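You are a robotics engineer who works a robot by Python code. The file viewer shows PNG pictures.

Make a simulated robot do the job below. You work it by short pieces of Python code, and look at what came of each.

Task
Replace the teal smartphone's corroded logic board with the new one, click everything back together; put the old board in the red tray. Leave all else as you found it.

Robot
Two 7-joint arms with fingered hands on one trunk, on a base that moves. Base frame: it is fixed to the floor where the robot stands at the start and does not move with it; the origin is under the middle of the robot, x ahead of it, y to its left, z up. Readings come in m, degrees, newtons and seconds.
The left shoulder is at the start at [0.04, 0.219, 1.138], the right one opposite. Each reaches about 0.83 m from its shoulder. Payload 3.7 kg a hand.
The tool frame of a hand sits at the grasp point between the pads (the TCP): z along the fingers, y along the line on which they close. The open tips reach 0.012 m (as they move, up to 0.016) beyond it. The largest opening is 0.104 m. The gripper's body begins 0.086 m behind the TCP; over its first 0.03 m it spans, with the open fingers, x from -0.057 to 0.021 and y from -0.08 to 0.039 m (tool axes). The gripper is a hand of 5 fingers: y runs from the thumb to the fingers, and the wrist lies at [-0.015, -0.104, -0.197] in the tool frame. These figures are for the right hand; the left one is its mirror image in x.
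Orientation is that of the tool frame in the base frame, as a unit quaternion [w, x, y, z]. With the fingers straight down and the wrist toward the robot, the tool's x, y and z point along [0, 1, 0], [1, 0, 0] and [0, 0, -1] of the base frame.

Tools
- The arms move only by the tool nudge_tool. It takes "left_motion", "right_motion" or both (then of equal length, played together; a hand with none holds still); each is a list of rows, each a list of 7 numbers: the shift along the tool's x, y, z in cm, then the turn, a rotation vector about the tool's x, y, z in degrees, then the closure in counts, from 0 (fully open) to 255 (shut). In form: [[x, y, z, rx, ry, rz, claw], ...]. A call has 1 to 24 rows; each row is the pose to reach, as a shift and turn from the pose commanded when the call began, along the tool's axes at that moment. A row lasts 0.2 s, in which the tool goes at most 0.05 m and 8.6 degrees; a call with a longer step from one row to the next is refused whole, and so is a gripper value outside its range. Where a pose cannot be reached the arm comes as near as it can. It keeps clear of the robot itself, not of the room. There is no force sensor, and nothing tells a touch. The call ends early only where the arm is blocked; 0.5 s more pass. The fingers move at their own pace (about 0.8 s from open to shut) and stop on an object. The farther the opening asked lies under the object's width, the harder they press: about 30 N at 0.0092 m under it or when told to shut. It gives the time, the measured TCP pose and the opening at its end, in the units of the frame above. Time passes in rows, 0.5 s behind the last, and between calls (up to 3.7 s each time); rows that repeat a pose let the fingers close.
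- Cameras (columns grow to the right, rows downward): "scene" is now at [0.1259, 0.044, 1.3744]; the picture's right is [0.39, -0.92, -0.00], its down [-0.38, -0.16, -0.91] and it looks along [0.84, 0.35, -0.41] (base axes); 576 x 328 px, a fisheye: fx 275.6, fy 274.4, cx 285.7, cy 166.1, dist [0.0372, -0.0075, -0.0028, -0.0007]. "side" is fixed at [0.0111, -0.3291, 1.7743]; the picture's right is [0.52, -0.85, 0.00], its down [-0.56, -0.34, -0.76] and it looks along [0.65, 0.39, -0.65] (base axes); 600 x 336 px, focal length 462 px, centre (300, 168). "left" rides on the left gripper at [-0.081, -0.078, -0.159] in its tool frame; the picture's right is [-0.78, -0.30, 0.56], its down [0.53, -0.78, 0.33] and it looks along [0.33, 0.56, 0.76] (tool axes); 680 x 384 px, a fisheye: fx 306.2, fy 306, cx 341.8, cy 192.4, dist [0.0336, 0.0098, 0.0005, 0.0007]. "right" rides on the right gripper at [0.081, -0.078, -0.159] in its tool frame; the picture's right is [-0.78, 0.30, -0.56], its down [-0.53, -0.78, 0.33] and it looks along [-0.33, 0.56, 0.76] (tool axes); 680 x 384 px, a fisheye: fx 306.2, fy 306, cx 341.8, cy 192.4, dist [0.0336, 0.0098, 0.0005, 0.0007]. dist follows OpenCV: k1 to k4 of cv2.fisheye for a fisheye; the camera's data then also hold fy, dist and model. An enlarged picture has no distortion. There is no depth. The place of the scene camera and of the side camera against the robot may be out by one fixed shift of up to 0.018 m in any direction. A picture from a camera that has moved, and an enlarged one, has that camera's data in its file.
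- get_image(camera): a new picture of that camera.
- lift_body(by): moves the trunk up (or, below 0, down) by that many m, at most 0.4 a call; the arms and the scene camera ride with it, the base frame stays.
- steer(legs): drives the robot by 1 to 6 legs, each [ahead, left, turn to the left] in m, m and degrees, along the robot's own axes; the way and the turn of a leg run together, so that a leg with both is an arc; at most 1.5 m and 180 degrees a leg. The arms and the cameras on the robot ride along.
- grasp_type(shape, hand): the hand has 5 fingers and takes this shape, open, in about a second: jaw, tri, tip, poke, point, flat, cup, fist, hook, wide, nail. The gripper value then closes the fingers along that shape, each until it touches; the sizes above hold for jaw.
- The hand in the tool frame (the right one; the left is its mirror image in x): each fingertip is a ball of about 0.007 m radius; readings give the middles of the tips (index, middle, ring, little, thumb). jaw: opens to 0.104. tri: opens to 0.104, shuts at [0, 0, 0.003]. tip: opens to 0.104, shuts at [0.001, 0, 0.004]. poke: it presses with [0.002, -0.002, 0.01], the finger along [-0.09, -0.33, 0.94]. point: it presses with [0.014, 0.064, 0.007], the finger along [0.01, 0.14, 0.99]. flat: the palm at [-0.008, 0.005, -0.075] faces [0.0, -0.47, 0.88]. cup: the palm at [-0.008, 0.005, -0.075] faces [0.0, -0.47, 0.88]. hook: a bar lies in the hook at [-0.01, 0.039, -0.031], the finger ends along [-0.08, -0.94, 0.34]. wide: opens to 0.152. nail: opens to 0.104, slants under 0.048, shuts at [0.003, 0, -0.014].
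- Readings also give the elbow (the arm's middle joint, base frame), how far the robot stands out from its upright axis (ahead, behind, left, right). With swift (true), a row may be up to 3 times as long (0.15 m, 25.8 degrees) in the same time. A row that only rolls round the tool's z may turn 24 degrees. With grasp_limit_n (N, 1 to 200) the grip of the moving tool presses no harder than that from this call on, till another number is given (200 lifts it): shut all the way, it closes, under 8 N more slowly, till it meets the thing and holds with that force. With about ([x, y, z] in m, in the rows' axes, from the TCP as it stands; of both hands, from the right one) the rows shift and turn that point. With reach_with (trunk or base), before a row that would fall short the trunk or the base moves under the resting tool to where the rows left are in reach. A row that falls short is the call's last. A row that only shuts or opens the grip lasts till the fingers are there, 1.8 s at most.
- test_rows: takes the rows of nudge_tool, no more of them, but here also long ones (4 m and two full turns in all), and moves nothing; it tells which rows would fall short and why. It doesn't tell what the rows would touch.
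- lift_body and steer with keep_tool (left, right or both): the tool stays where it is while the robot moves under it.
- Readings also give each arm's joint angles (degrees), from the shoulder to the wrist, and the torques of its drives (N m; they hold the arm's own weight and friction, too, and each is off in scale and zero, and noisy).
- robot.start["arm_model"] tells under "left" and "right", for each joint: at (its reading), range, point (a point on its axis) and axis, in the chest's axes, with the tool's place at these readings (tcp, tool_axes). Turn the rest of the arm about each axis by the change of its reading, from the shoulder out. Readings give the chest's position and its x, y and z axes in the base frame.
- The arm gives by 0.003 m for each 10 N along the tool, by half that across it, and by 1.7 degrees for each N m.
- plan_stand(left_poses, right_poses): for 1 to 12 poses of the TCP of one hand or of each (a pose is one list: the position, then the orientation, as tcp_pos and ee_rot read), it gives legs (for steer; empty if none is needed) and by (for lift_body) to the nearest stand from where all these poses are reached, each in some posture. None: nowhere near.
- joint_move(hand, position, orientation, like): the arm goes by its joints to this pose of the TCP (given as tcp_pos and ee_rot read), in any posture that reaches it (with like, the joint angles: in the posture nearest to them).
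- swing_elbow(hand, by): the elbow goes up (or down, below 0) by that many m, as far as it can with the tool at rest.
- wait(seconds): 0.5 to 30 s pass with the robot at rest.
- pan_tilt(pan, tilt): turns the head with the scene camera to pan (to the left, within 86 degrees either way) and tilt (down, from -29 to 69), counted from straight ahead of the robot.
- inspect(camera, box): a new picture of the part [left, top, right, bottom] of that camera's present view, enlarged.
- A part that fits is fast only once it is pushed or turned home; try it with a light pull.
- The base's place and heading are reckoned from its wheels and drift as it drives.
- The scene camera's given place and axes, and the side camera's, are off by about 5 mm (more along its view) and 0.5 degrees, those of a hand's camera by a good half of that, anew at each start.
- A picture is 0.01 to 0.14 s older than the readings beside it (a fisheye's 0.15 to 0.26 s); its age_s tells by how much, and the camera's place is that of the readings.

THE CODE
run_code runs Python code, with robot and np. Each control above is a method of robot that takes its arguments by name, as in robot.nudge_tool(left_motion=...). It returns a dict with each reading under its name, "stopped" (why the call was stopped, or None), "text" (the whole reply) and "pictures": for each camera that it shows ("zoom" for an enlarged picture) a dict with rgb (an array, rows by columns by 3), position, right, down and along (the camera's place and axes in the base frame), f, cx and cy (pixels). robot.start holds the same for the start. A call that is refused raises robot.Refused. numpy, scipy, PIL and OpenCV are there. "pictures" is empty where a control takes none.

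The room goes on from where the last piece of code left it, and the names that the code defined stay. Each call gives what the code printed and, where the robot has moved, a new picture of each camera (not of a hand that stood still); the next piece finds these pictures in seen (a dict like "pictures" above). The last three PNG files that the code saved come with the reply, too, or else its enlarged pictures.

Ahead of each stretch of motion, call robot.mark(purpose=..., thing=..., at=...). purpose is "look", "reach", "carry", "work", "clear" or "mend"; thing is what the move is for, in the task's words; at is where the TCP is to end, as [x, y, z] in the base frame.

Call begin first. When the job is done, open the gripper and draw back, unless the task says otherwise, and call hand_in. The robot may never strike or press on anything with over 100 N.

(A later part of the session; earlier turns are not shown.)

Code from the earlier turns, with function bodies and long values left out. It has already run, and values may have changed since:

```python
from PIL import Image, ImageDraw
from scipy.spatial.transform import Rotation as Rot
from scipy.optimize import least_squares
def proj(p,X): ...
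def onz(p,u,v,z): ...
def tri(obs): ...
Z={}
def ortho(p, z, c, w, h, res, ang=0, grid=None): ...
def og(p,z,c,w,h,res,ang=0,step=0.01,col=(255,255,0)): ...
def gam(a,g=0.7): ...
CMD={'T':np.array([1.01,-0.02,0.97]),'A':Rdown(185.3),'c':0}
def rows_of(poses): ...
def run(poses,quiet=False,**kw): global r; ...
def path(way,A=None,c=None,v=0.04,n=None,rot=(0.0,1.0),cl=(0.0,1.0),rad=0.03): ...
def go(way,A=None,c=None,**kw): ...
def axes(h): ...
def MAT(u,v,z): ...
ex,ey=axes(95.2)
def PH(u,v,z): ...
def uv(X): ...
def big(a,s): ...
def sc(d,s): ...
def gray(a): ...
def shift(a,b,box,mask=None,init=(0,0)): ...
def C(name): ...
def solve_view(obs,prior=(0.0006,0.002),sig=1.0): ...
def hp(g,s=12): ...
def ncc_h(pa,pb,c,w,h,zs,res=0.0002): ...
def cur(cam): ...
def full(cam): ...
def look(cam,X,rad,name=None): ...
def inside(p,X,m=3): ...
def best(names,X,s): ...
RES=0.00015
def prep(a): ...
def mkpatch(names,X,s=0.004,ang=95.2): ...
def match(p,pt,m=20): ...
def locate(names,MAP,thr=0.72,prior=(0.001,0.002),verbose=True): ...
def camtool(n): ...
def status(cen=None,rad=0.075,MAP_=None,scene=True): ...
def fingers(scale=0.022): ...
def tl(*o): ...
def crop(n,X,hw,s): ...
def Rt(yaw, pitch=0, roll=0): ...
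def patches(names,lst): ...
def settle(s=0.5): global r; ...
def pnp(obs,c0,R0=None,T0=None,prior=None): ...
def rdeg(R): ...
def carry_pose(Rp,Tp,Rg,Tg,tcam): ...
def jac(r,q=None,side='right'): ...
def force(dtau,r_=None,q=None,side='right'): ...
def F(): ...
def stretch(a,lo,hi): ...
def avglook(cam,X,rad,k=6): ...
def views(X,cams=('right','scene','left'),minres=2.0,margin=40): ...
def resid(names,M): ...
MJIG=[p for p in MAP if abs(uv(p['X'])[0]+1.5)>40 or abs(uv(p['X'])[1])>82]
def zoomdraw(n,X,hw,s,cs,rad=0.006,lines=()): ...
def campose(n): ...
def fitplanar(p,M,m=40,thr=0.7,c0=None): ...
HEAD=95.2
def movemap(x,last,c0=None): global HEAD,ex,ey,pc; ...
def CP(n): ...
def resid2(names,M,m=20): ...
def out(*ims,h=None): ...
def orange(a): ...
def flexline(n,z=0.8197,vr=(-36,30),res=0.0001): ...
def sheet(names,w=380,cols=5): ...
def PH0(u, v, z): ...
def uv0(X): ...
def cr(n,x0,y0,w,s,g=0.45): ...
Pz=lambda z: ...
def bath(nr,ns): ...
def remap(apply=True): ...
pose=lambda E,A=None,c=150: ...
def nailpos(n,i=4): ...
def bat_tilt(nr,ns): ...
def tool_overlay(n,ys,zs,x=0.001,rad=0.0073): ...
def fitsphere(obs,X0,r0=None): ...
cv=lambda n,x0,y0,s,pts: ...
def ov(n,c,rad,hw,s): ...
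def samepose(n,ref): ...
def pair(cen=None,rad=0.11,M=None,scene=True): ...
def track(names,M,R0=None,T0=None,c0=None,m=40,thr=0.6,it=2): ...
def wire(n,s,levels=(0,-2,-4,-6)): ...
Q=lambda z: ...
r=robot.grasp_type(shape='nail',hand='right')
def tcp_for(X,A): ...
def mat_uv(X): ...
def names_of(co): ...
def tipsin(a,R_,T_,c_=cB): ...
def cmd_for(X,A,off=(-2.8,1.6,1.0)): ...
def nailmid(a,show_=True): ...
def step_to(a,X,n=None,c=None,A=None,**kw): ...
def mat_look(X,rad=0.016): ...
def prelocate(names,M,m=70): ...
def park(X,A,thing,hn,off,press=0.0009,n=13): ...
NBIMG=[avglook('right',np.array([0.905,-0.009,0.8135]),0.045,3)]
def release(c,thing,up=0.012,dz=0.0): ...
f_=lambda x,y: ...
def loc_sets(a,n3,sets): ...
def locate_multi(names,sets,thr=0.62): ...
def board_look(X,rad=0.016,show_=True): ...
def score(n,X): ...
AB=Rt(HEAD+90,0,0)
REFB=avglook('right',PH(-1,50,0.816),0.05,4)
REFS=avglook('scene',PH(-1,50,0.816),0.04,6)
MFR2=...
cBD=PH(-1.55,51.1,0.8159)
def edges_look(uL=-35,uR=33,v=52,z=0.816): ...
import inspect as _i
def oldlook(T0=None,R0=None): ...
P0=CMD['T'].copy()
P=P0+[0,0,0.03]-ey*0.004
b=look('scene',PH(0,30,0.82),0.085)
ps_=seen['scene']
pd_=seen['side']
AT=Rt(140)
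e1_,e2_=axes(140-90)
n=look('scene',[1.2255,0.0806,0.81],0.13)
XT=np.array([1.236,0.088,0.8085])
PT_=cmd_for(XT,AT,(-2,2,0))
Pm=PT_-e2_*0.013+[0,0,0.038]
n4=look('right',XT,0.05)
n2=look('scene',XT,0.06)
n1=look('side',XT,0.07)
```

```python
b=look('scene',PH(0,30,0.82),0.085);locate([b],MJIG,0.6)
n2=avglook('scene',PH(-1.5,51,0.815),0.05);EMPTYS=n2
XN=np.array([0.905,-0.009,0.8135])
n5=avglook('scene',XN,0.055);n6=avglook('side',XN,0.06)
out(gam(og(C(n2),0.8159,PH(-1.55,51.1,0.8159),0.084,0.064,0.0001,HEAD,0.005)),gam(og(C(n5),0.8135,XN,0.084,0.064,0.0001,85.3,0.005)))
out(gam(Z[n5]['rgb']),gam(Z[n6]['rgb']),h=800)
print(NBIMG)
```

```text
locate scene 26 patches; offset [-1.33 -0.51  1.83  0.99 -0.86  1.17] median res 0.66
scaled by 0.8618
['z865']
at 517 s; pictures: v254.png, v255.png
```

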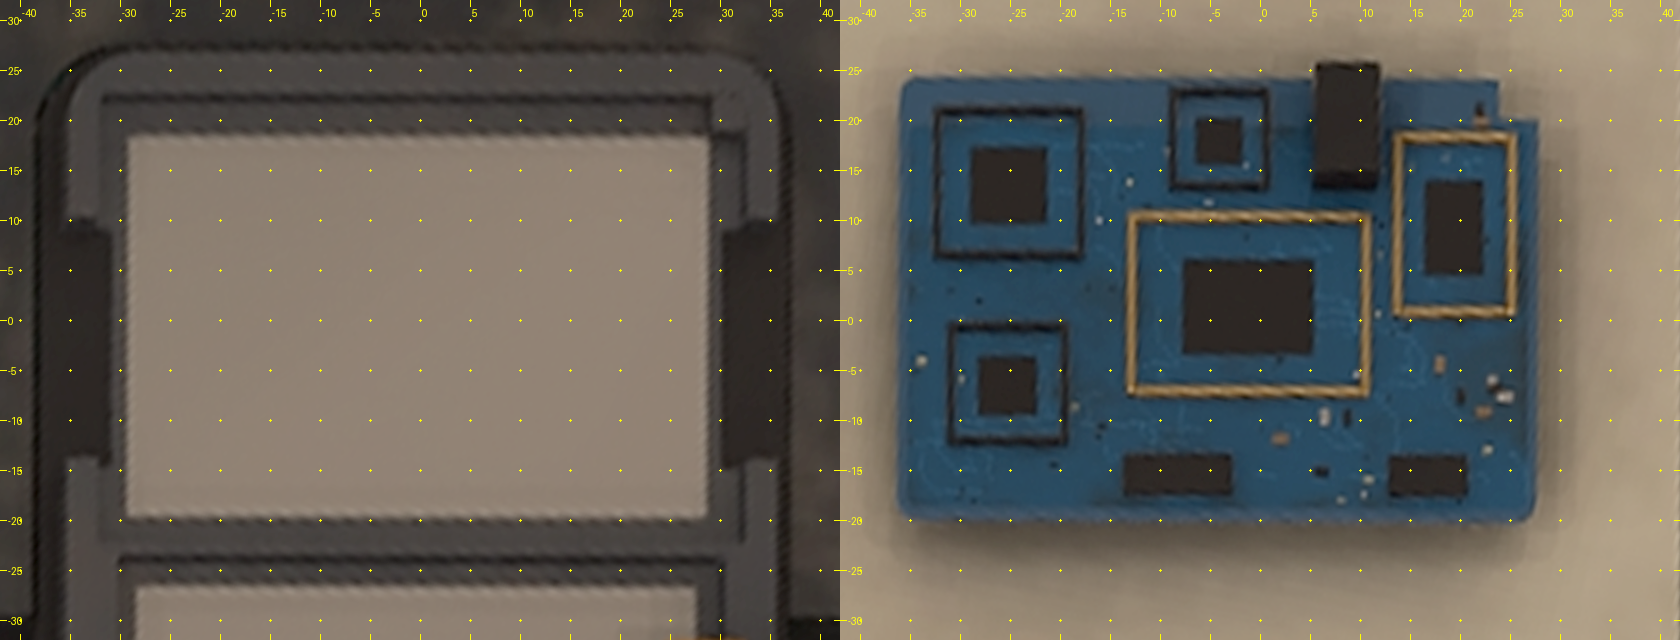

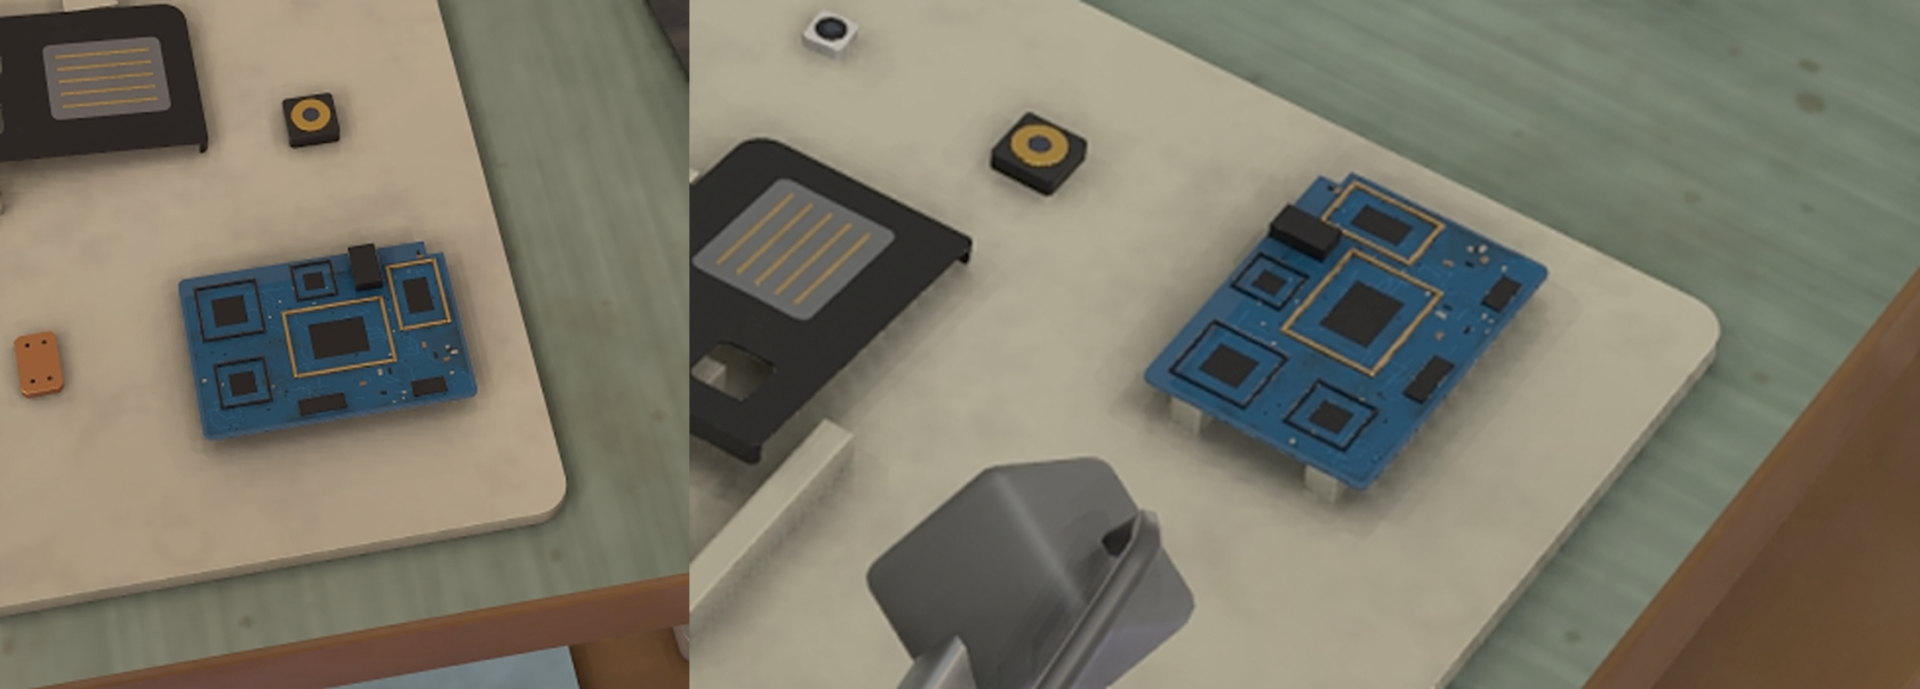

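```python
release(230,'old logic board',0.010)
e1_,e2_=axes(85.3)
XN0=XN+e1_*(-0.0042)+e2_*0.0022
AN=Rt(85.3)
P=cmd_for(XN0+[0,0,0.012],AN,(-2,2.8,1.0))
robot.mark(purpose='reach',thing='new logic board',at=[float(x) for x in P])
go([CMD['T']+[-0.002,0,0.05],P+[0.01,0,0.04],P],AN,140,n=22,rad=0.035,rot=(0.1,0.85),cl=(0.3,0.7),grasp_limit_n=3)
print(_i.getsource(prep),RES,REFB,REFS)
nb=avglook('right',XN0,0.045);n2=look('scene',XN0,0.05)
out(gam(Z[nb]['rgb']),gam(Z[n2]['rgb']),h=900)
```

```text
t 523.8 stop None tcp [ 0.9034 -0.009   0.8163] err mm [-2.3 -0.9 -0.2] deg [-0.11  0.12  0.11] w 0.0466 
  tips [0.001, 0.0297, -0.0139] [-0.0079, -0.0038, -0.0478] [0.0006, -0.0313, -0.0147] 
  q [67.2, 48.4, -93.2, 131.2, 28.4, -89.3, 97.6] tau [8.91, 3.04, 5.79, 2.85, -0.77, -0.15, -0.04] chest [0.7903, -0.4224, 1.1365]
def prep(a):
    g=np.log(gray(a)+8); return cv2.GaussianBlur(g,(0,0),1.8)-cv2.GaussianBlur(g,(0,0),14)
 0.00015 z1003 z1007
at 524 s; pictures: scene, right, side, v256.png
```

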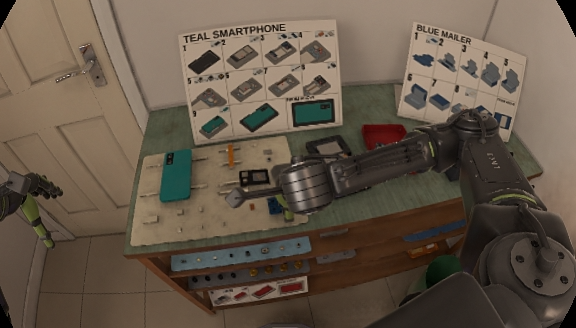

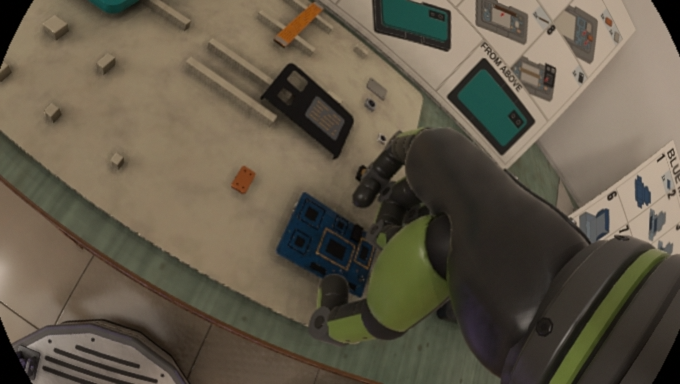

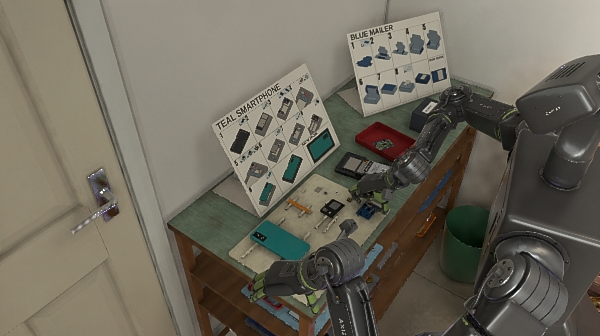

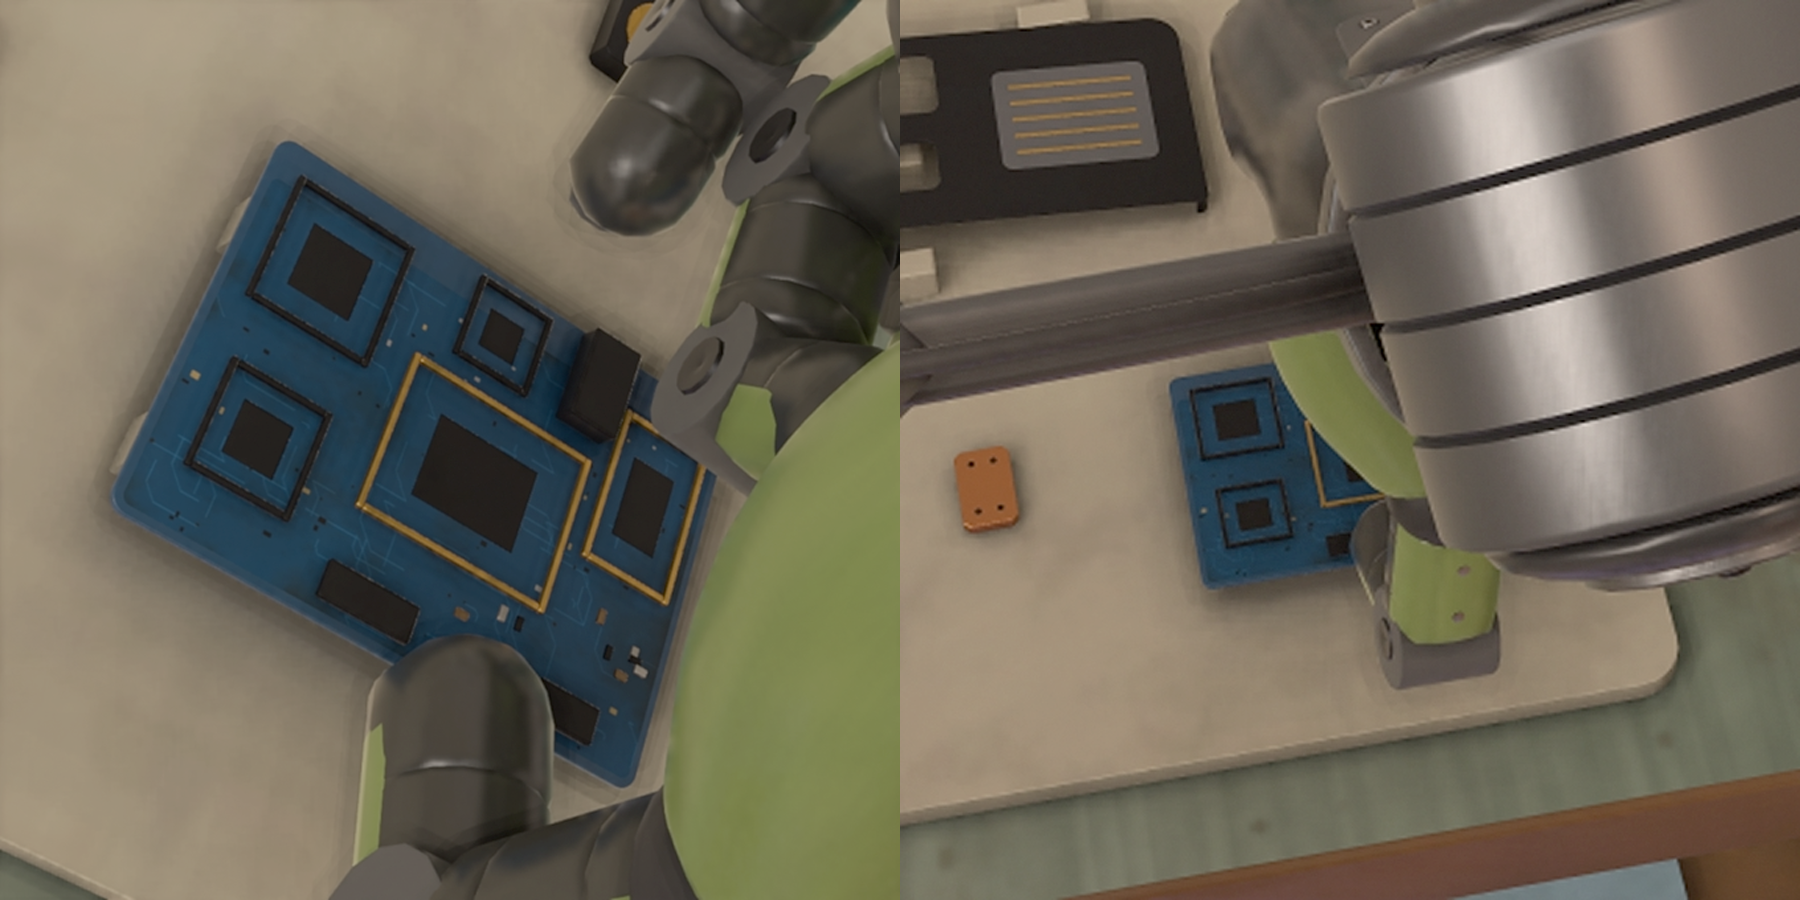

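```python
im=ortho(C(REFB),0.8159,PH(0,50,0.8159),0.08,0.06,0.00005,HEAD)
mx=im.max(2);print(np.percentile(mx,[1,5,10,25,50]))
out(gam(og(C(REFB),0.8159,PH(0,50,0.8159),0.08,0.06,0.00005,HEAD,0.005)))
```

```text
[ 9. 17. 23. 35. 58.]
at 524 s; pictures: v257.png
```

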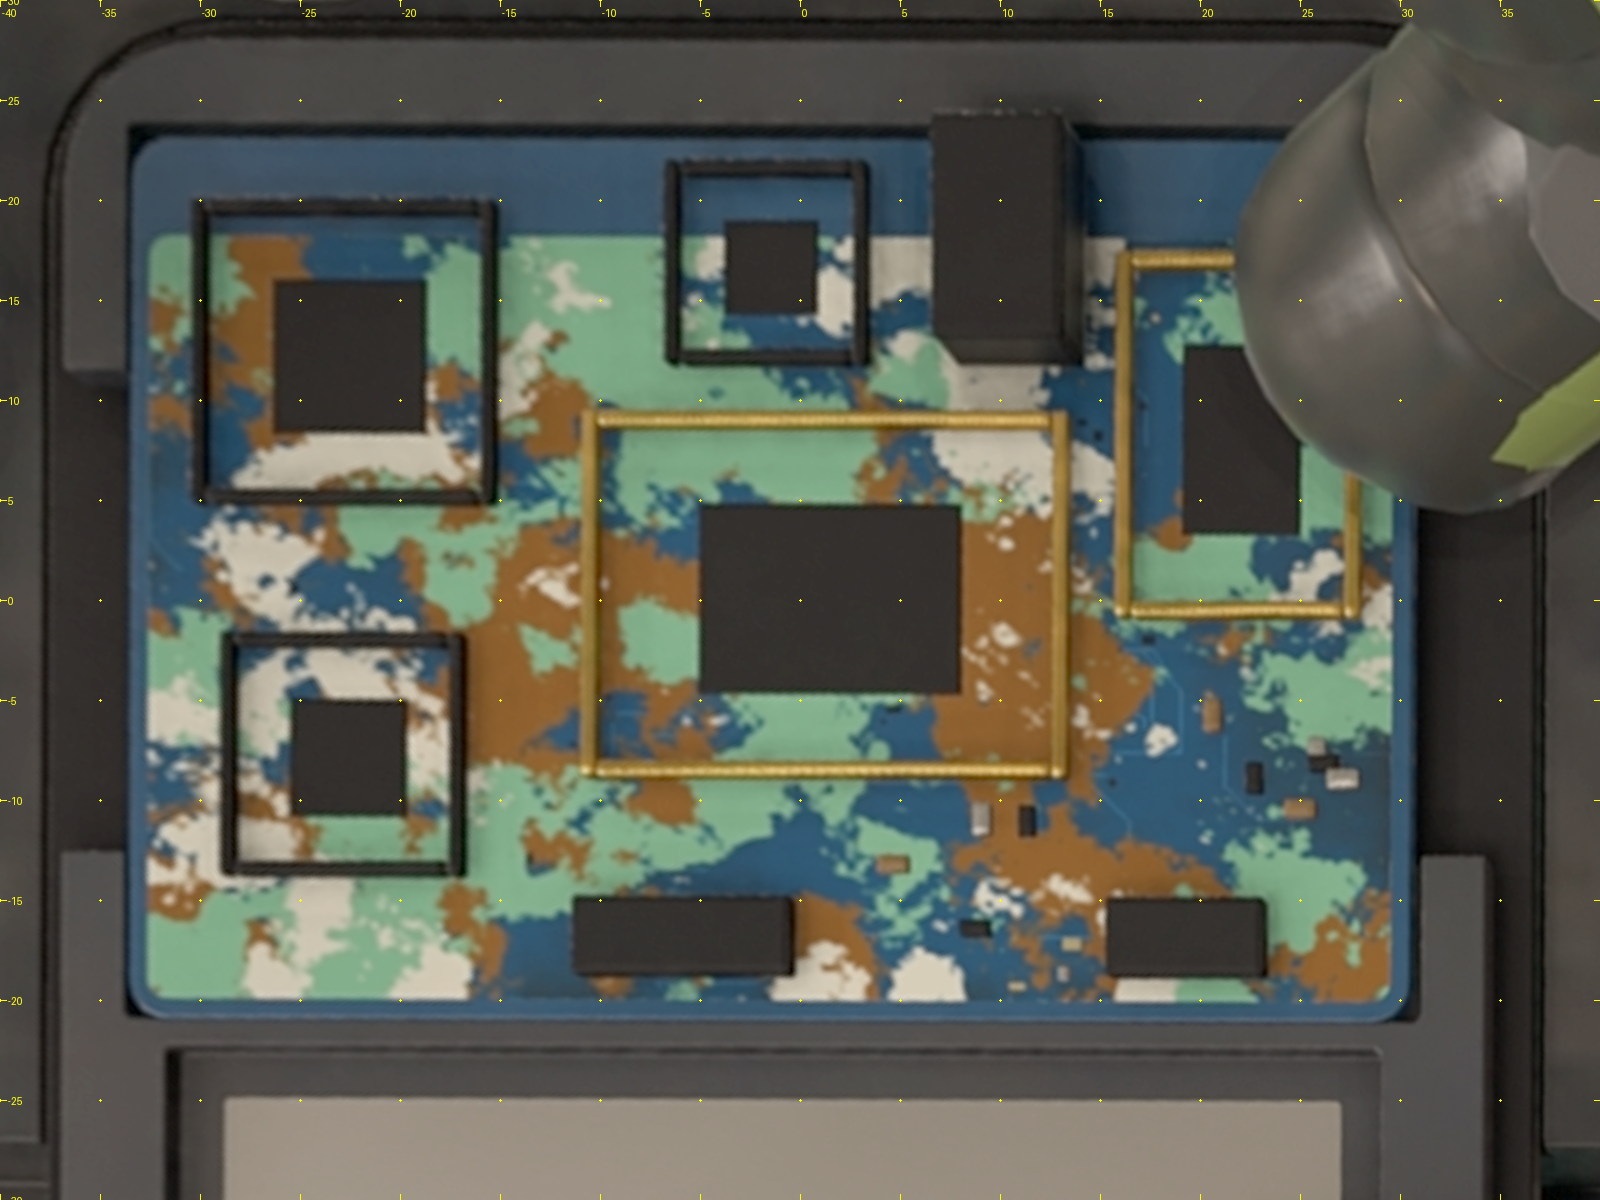

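```python
from scipy.ndimage import map_coordinates,gaussian_filter
def rect_pts(u0,u1,v0,v1,z,step=1.0,mg=0.7,sides='lrnf'):
    o=[]
    us=np.arange(u0+mg,u1-mg+1e-6,step);us=us+(u1-mg-us[-1])/2;vs=np.arange(v0+mg,v1-mg+1e-6,step);vs=vs+(v1-mg-vs[-1])/2
    EX=np.r_[ex[:2],0];EY=np.r_[ey[:2],0]
    for u in us:
        if 'n' in sides:o.append((PH(u,v0,z),-EY))
        if 'f' in sides:o.append((PH(u,v1,z),EY))
    for v in vs:
        if 'l' in sides:o.append((PH(u0,v,z),-EX))
        if 'r' in sides:o.append((PH(u1,v,z),EX))
    return o
def blue(a): a=a.astype(float);return np.log(a[...,2]+10)-0.7*np.log(a[...,0]+10)
def edgefit(names,E,R0,T0,c0,chan=blue,rng=(2.0,1.0,0.5,0.4),gmin=0.25,prior=None,sign=1,verbose=True,fixz=None,thr=0.15):
    R,T=R0.copy(),np.array(T0,float);X=np.array([e[0] for e in E]);N=np.array([e[1] for e in E])
    cs={n:C(n) for n in names};G_={n:gaussian_filter(chan(Z[n]['rgb']),1.0) for n in names}
    for rg in rng:
        obs=[]
        for n in names:
            p=cs[n];Y=(X-c0)@R.T+T;Nn=N@R.T;s=np.arange(-rg-0.2,rg+0.201,0.04)
            q=proj(p,Y[:,None]+Nn[:,None]*s[None,:,None]/1000);H,W=G_[n].shape
            ok=(q[...,0].min(1)>2)&(q[...,0].max(1)<W-3)&(q[...,1].min(1)>2)&(q[...,1].max(1)<H-3)
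            v=map_coordinates(G_[n],[q[...,1],q[...,0]],order=1,mode='nearest');g=(v[:,10:]-v[:,:-10]);g=g*sign if sign else abs(g);sm=s[5:-5]
            for i in np.where(ok)[0]:
                j=np.argmax(g[i])
                if g[i,j]<gmin or j in(0,len(sm)-1): continue
                w=np.clip(g[i]-0.6*g[i,j],0,None)*(abs(sm-sm[j])<0.3);d=(w*sm).sum()/w.sum()
                qq=proj(p,Y[i]+Nn[i]*d/1000);tq=proj(p,Y[i]+Nn[i]*d/1000+R@np.cross([0,0,1],N[i])*1e-3)-qq;nq=np.array([tq[1],-tq[0]])/np.linalg.norm(tq)
                obs.append((n,i,qq,nq,p['f']/np.linalg.norm(Y[i]-p['position'])/1000))
        if len(obs)<8: print('edgefit: too few',len(obs));return R,T
        idx={n:[k for k,o in enumerate(obs) if o[0]==n] for n in names}
        I=np.array([o[1] for o in obs]);Q=np.array([o[2] for o in obs]);NQ=np.array([o[3] for o in obs]);SC=np.array([o[4] for o in obs])
        def f(x):
            Rn=Rot.from_rotvec(x[3:]/50).as_matrix()@R;Y=(X[I]-c0)@Rn.T+T+x[:3]/1000;e=np.zeros(len(obs))
            for n in names:
                k=idx[n]
                if k: e[k]=((proj(cs[n],Y[k])-Q[k])*NQ[k]).sum(1)/SC[k]
            ex_=[]
            if prior is not None: ex_+=list(Rot.from_matrix(Rn@R0.T).as_rotvec()[:2]/np.radians(prior)*0.1)
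            if fixz is not None: ex_.append((T[2]+x[2]/1000-fixz)*1000*10)
            return np.r_[e,ex_]
        s_=least_squares(f,np.zeros(6),loss='cauchy',f_scale=max(rg/4,0.08) if rg>0.6 else 0.06);R=Rot.from_rotvec(s_.x[3:]/50).as_matrix()@R;T=T+s_.x[:3]/1000
    e=s_.fun[:len(obs)]
    if verbose: print('edgefit',len(obs),'pts, inl',int((abs(e)<thr).sum()),'centre',uv(T),'moved',np.round(uv(T)-uv(c0),2),'rot',rdeg(R),'res',round(float(np.median(abs(e))),3))
    return R,T
CHIPS=[(-26.3,-18.7,58.4,66.0),(-25.45,-19.7,39.25,45.05),(-3.8,0.85,64.3,68.95),(-5.05,8.05,45.35,54.75),(19.15,24.95,53.3,62.7)]
ECH=sum([rect_pts(*c,0.8159,0.6) for c in CHIPS],[])
lum=lambda a:np.log(a.astype(float).max(2)+10)
_=edgefit([REFB],ECH,np.eye(3),cBD,cBD,lum,(0.5,0.4))
RN=Rot.from_euler('z',85.3-HEAD,degrees=True).as_matrix()
def draw(n,E,R,T,c0,s=1):
    im=Image.fromarray(big(gam(Z[n]['rgb']),s) if s!=1 else gam(Z[n]['rgb']));d=ImageDraw.Draw(im)
    for q in proj(C(n),(np.array([e[0] for e in E])-c0)@R.T+T): x,y=(q+0.5)*s-0.5;d.ellipse([x-1,y-1,x+1,y+1],fill=(255,0,0))
    return np.array(im)
EOUT=rect_pts(-33.5,30.5,28.95,73.15,0.8159,2,2)
RN,TN=edgefit([nb],ECH,RN,XN0,cBD,blue,(2.0,1.5,1.0,0.5,0.4),0.2)
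out(draw(nb,ECH+EOUT,RN,TN,cBD,2));print(TN)
```

```text
edgefit 202 pts, inl 200 centre [ -1.4  51.  816.2] moved [ 0.1 -0.1  0.3] rot [ 0.  -0.2 -0. ] res 0.026
edgefit 83 pts, inl 69 centre [-166.3  -66.4  812.4] moved [-164.8 -117.5   -3.5] rot [ 4.6 -1.1 -6. ] res 0.039
[ 0.903  -0.0046  0.8124]
at 524 s; pictures: v258.png
```

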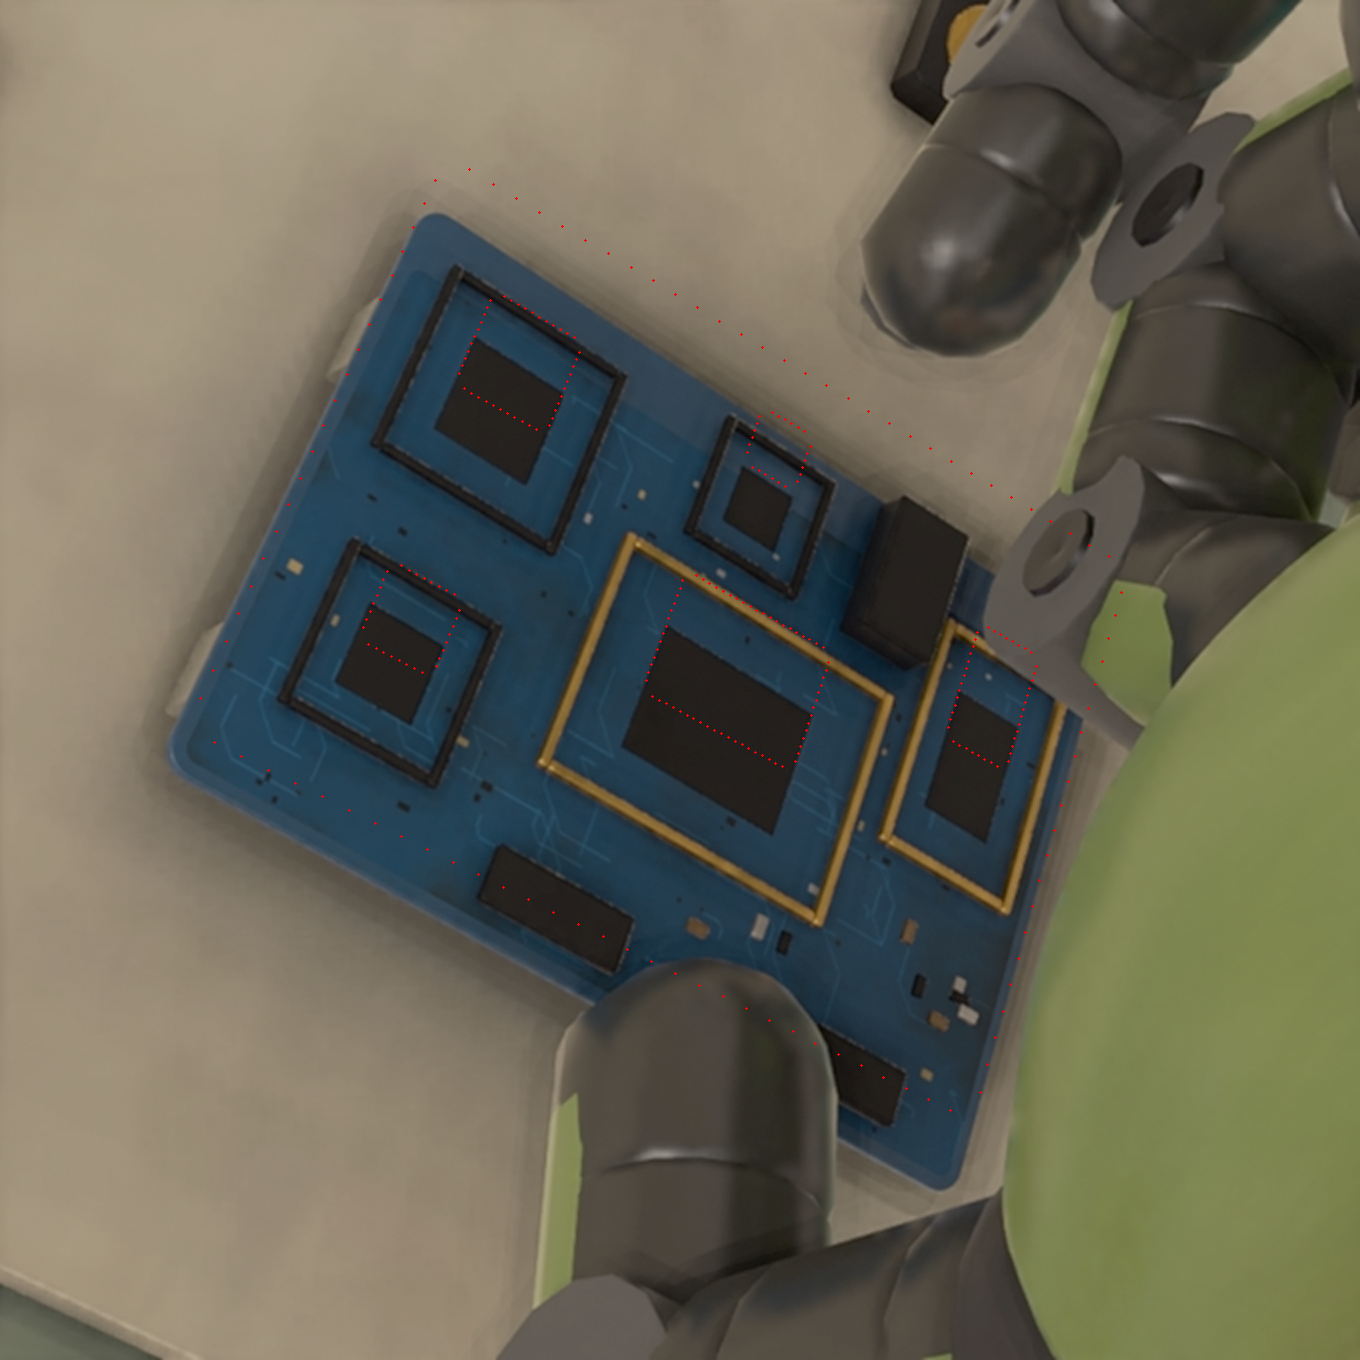

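```python
def coarse(n,E,R,T,c0,chan=blue,w=6,step=0.4,sign=1):
    X=np.array([e[0] for e in E]);N=np.array([e[1] for e in E]);p=C(n);g=gaussian_filter(chan(Z[n]['rgb']),1.0);best_=(-1e9,None)
    Y=(X-c0)@R.T+T;Nn=N@R.T*0.0004
    for du in np.arange(-w,w+.01,step):
        for dv in np.arange(-w,w+.01,step):
            d=R@(np.r_[ex[:2],0]*du+np.r_[ey[:2],0]*dv)/1000;q1=proj(p,Y+d+Nn);q0=proj(p,Y+d-Nn)
            s=np.clip(sign*(map_coordinates(g,[q1[:,1],q1[:,0]],order=1,mode='nearest')-map_coordinates(g,[q0[:,1],q0[:,0]],order=1,mode='nearest')),-0.5,0.7).mean()
            if s>best_[0]:best_=(s,d)
    return T+best_[1]
RN=Rot.from_euler('z',85.3-HEAD,degrees=True).as_matrix()
TN=coarse(nb,ECH,RN,XN0,cBD)
RN,TN=edgefit([nb],ECH,RN,TN,cBD,blue,(1.0,0.6,0.4,0.4),0.2)
def intool(a,R_,T_):
    t,A=camtool(a);X=A.T@(T_-t)*1000
    # board axes in the tool frame
    U=A.T@(R_@np.r_[ex[:2],0]);V=A.T@(R_@np.r_[ey[:2],0])
    print('centre in tool',np.round(X,2),'yaw',round(np.degrees(np.arctan2(V[0],V[1])),2),'far edge lower by',round(np.degrees(V[2]),2),'right edge lower by',round(np.degrees(U[2]),2));return X
intool(nb,RN,TN);print(TN,nailmid(nb,False))
out(draw(nb,ECH+EOUT,RN,TN,cBD,2))
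```

```text
edgefit 212 pts, inl 212 centre [-167.6  -71.5  813.6] moved [-166.1 -122.6   -2.3] rot [ 0.1 -0.2 -8.2] res 0.025
centre in tool [ 0.69 -1.72  2.2 ] yaw -0.2 far edge lower by -0.34 right edge lower by -0.24
[ 0.902  -0.0097  0.8136] [ 0.9003 -0.0091  0.8238]
at 524 s; pictures: v259.png
```

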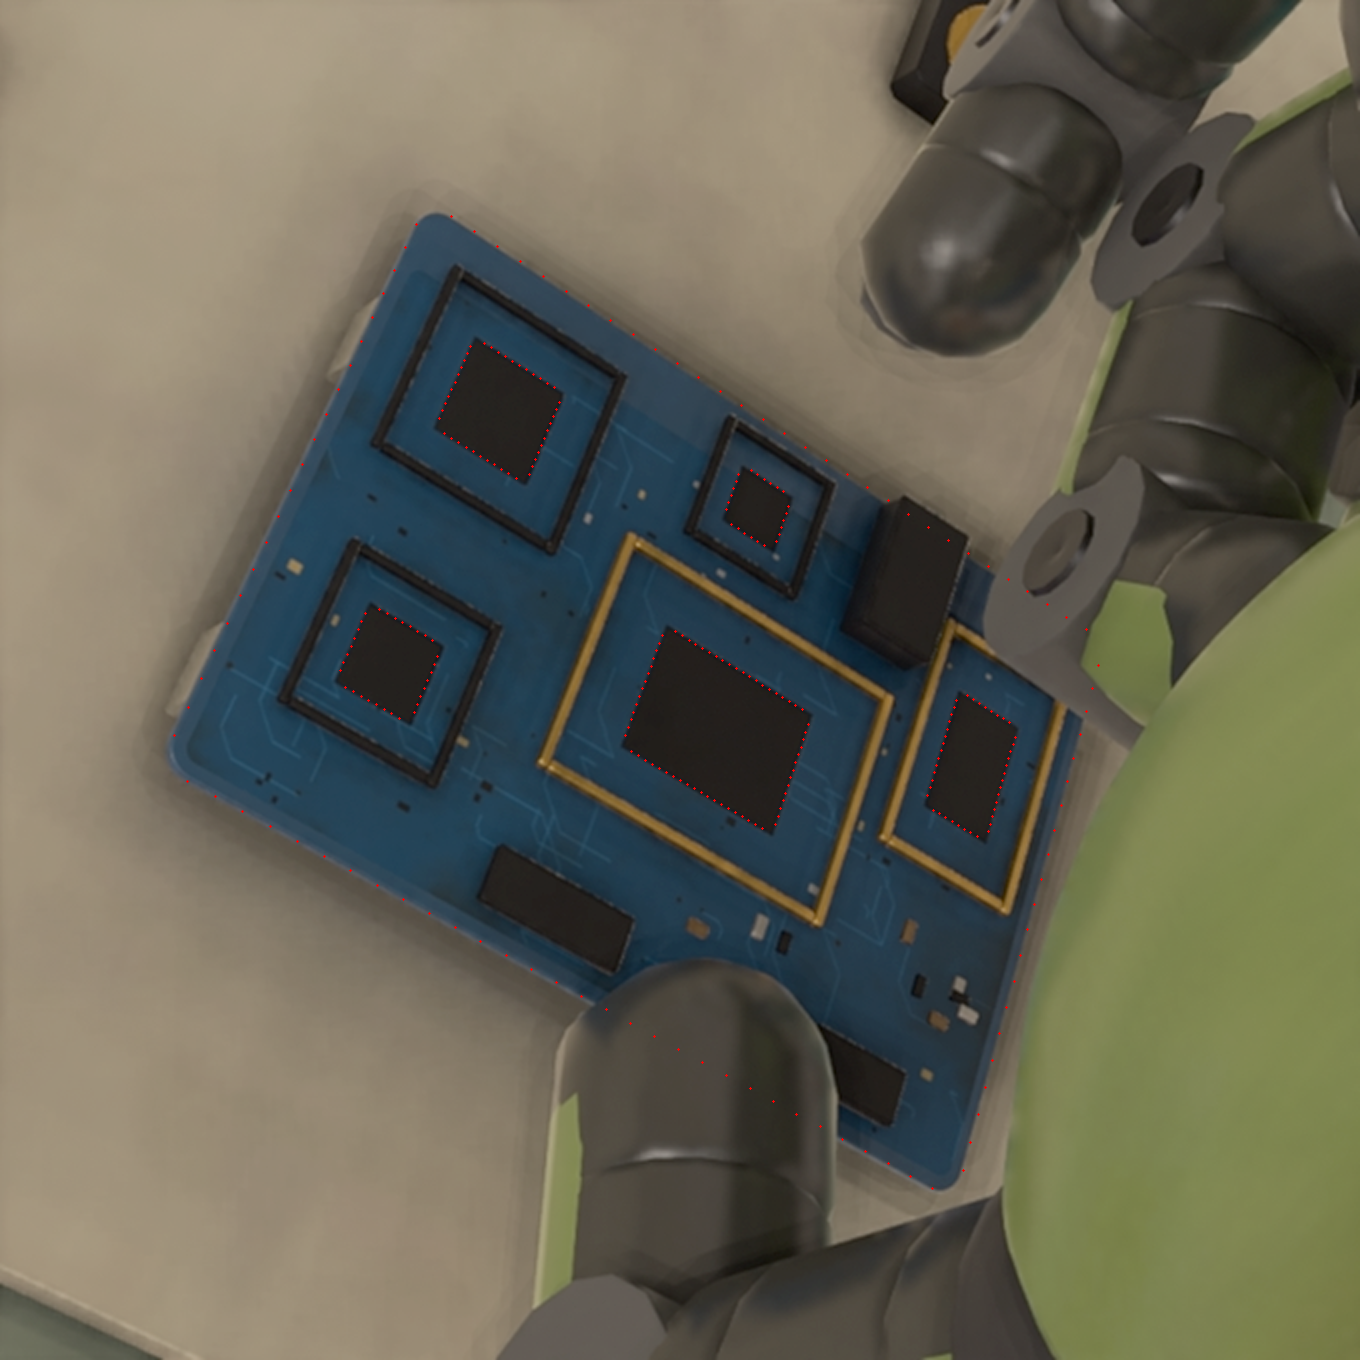

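```python
def newlook(R0=None,T0=None,loc=False,co=True,k=3):
    global RN,TN
    R0=RN if R0 is None else R0;T0=TN if T0 is None else T0
    n=avglook('right',T0,0.045,k)
    if loc:
        a=look('right',PH(0,30,0.82),0.10);locate([a,n],MJIG+MFR2,0.62,verbose=False)
    T1=coarse(n,ECH,R0,T0,cBD,w=4) if co else T0
    RN,TN=edgefit([n],ECH,R0,T1,cBD,blue,(1.2,0.8,0.5,0.4),0.2);intool(n,RN,TN);return n
Xc=intool(nb,RN,TN);d=CMD['A']@(Xc-[3.0,-1.1,-9.4])/1000
P=CMD['T']+d
robot.mark(purpose='reach',thing='new logic board',at=[float(x) for x in P])
run(path([P],n=5)+[(P,AN,140)]);F()
nb=newlook()
n1=look('side',TN,0.04);out(draw(nb,ECH+EOUT,RN,TN,cBD),gam(Z[n1]['rgb']),h=800)
```

```text
centre in tool [ 0.69 -1.72  2.2 ] yaw -0.2 far edge lower by -0.34 right edge lower by -0.24
t 525.0 stop None tcp [ 0.9053 -0.0093  0.8055] err mm [-2.7 -0.4  0.6] deg [-0.11  0.12  0.11] w 0.0466 
  tips [0.001, 0.0297, -0.0139] [-0.0079, -0.0038, -0.0478] [0.0006, -0.0313, -0.0147] 
  q [65.6, 48.7, -94.0, 130.6, 26.3, -88.1, 97.8] tau [8.58, 3.19, 5.49, 2.94, -0.85, -0.09, -0.01] chest [0.7903, -0.4224, 1.1365]
  F [-0.   5.6 -2.2]
edgefit 196 pts, inl 196 centre [-167.9  -70.8  813.1] moved [-166.4 -121.9   -2.8] rot [ 0.1 -0.2 -8.2] res 0.024
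centre in tool [ 3.46 -0.77 -8.14] yaw -0.21 far edge lower by -0.27 right edge lower by -0.24
scaled by 0.8618
at 525 s; pictures: scene, right, side, v260.png
```

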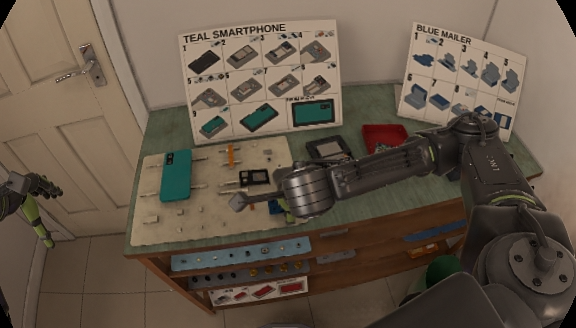

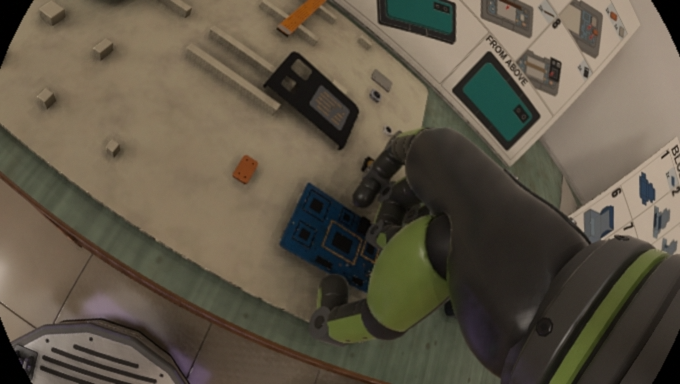

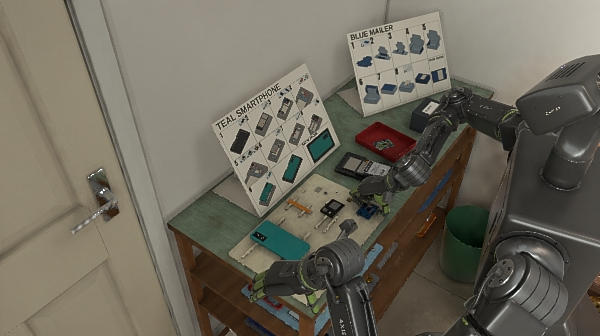

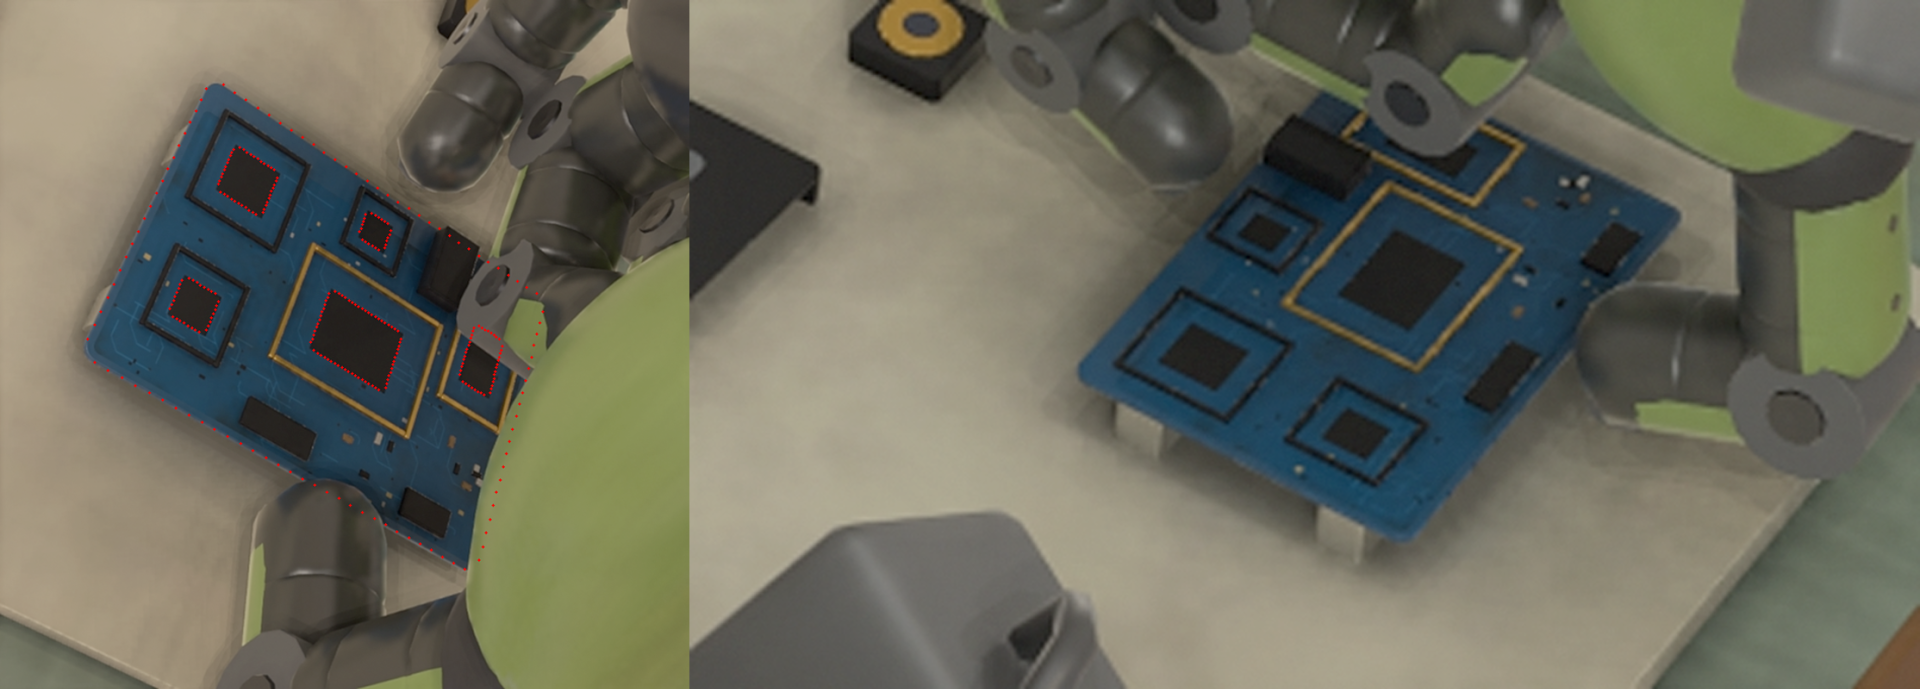

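```python
P=CMD['T']+CMD['A']@np.array([0.3,0.3,1.6])/1000
robot.mark(purpose='reach',thing='new logic board',at=[float(x) for x in P])
run([(P,AN,140),(P,AN,140),(P,AN,140),(P,AN,152),(P,AN,166),(P,AN,166)],grasp_limit_n=2);F()
nb=newlook()
n1=look('side',TN,0.04);out(draw(nb,ECH+EOUT,RN,TN,cBD),gam(Z[n1]['rgb']),h=800)
```

```text
t 527.2 stop None tcp [ 0.9038 -0.0092  0.8041] err mm [-3.9 -0.7  0.8] deg [-0.11  0.12 -0.11] w 0.0379 
  tips [0.0007, 0.0259, -0.0138] [-0.0088, -0.004, -0.0508] [0.0004, -0.0271, -0.015] 
  q [65.5, 48.5, -94.0, 130.3, 26.2, -88.2, 97.9] tau [8.63, 2.58, 5.17, 2.92, -0.57, -0.22, -0.07] chest [0.7902, -0.4226, 1.1365]
  F [ 0.6  4.1 -1.9]
edgefit 191 pts, inl 191 centre [-169.   -71.9  814.6] moved [-167.5 -123.    -1.3] rot [ 0.  -0.1 -8.2] res 0.023
centre in tool [  2.83  -0.88 -10.29] yaw -0.18 far edge lower by -0.23 right edge lower by -0.22
scaled by 0.8618
at 527 s; pictures: scene, right, side, v261.png
```

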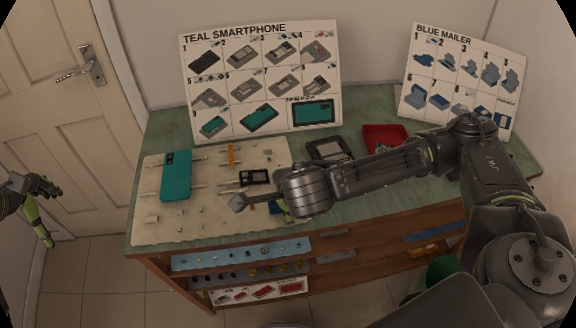

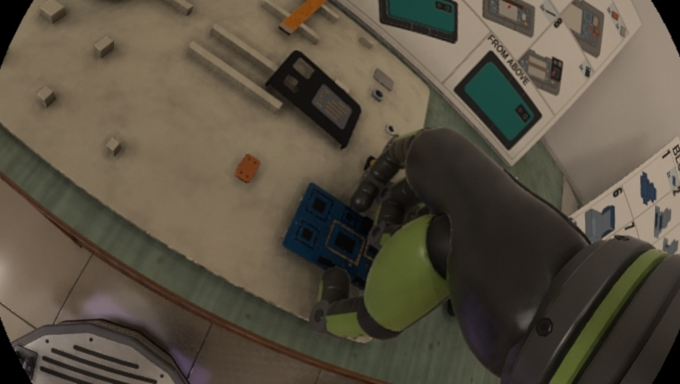

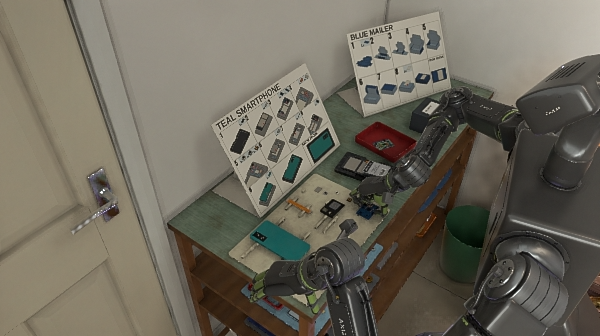

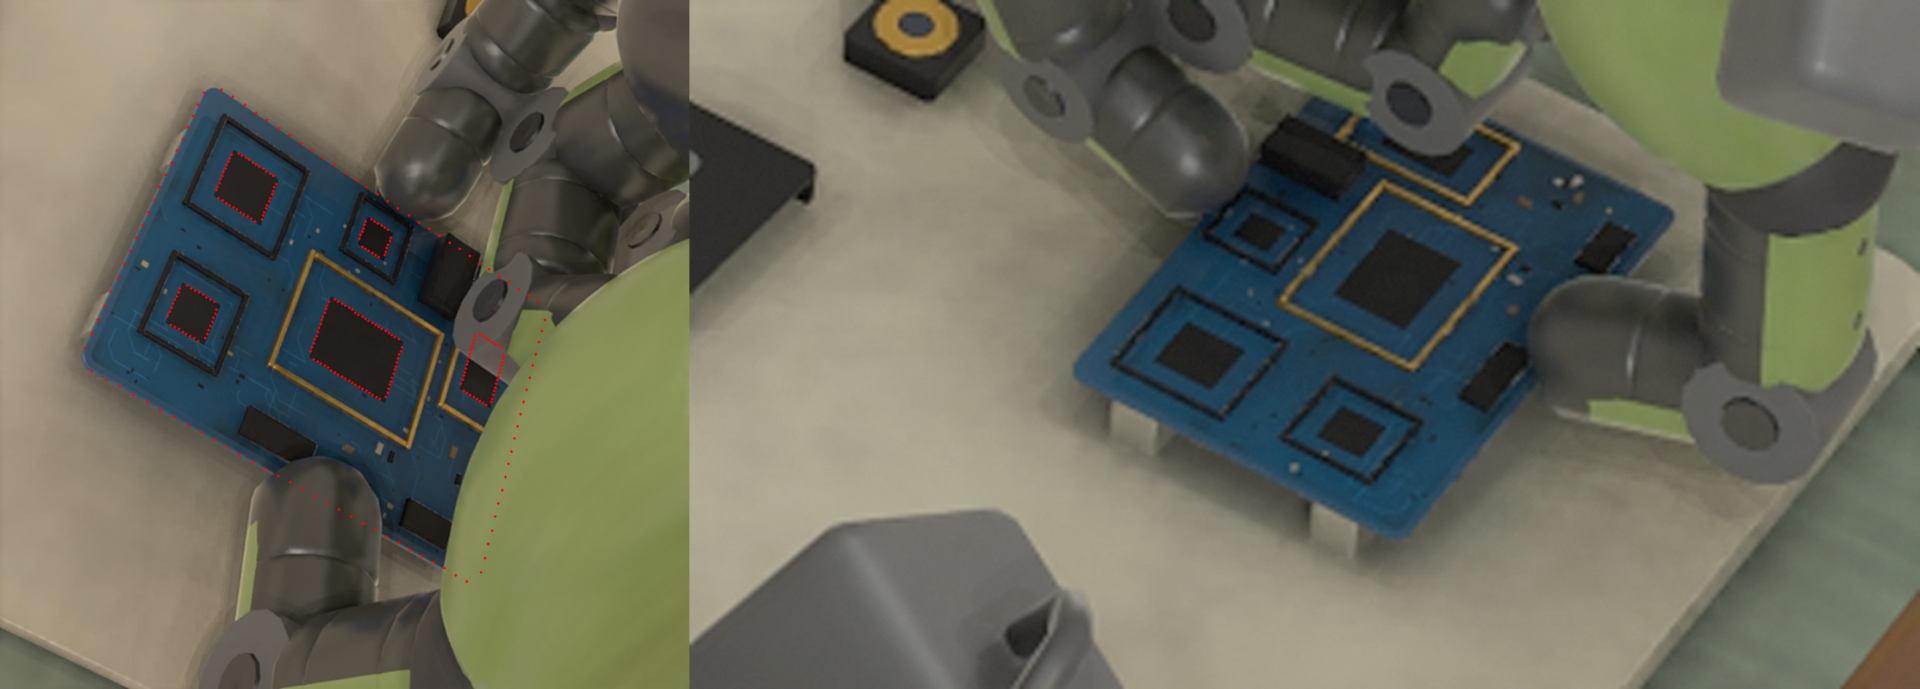

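```python
P0=CMD['T'].copy()
robot.mark(purpose='carry',thing='new logic board',at=[float(x) for x in P0+[0,0,0.012]])
run([(P0+[0,0,z],AN,172) for z in (0.001,0.002,0.003,0.004,0.0052,0.007,0.0095,0.012)]);F()
nb=newlook(None,TN+[0,0,0.008])
n1=look('side',TN,0.04);out(draw(nb,ECH+EOUT,RN,TN,cBD),gam(Z[n1]['rgb']),h=800)
```

```text
t 529.4 stop None tcp [ 0.9046 -0.0095  0.8167] err mm [-3.1 -1.   1.4] deg [-0.11  0.12  0.11] w 0.0374 
  tips [0.0007, 0.0259, -0.0138] [-0.0088, -0.004, -0.0508] [0.0004, -0.0271, -0.015] 
  q [67.6, 48.8, -94.0, 131.5, 28.2, -88.9, 98.0] tau [9.22, 2.8, 5.8, 3.09, -0.72, -0.23, -0.03] chest [0.7903, -0.4229, 1.1375]
  F [ 0.6  4.2 -0.3]
edgefit 191 pts, inl 191 centre [-168.   -70.6  824.9] moved [-166.5 -121.7    9. ] rot [-0.6 -0.7 -8.1] res 0.027
centre in tool [ 2.83 -0.8  -9.78] yaw -0.16 far edge lower by 0.28 right edge lower by -0.84
scaled by 0.8618
at 529 s; pictures: scene, right, side, v262.png
```

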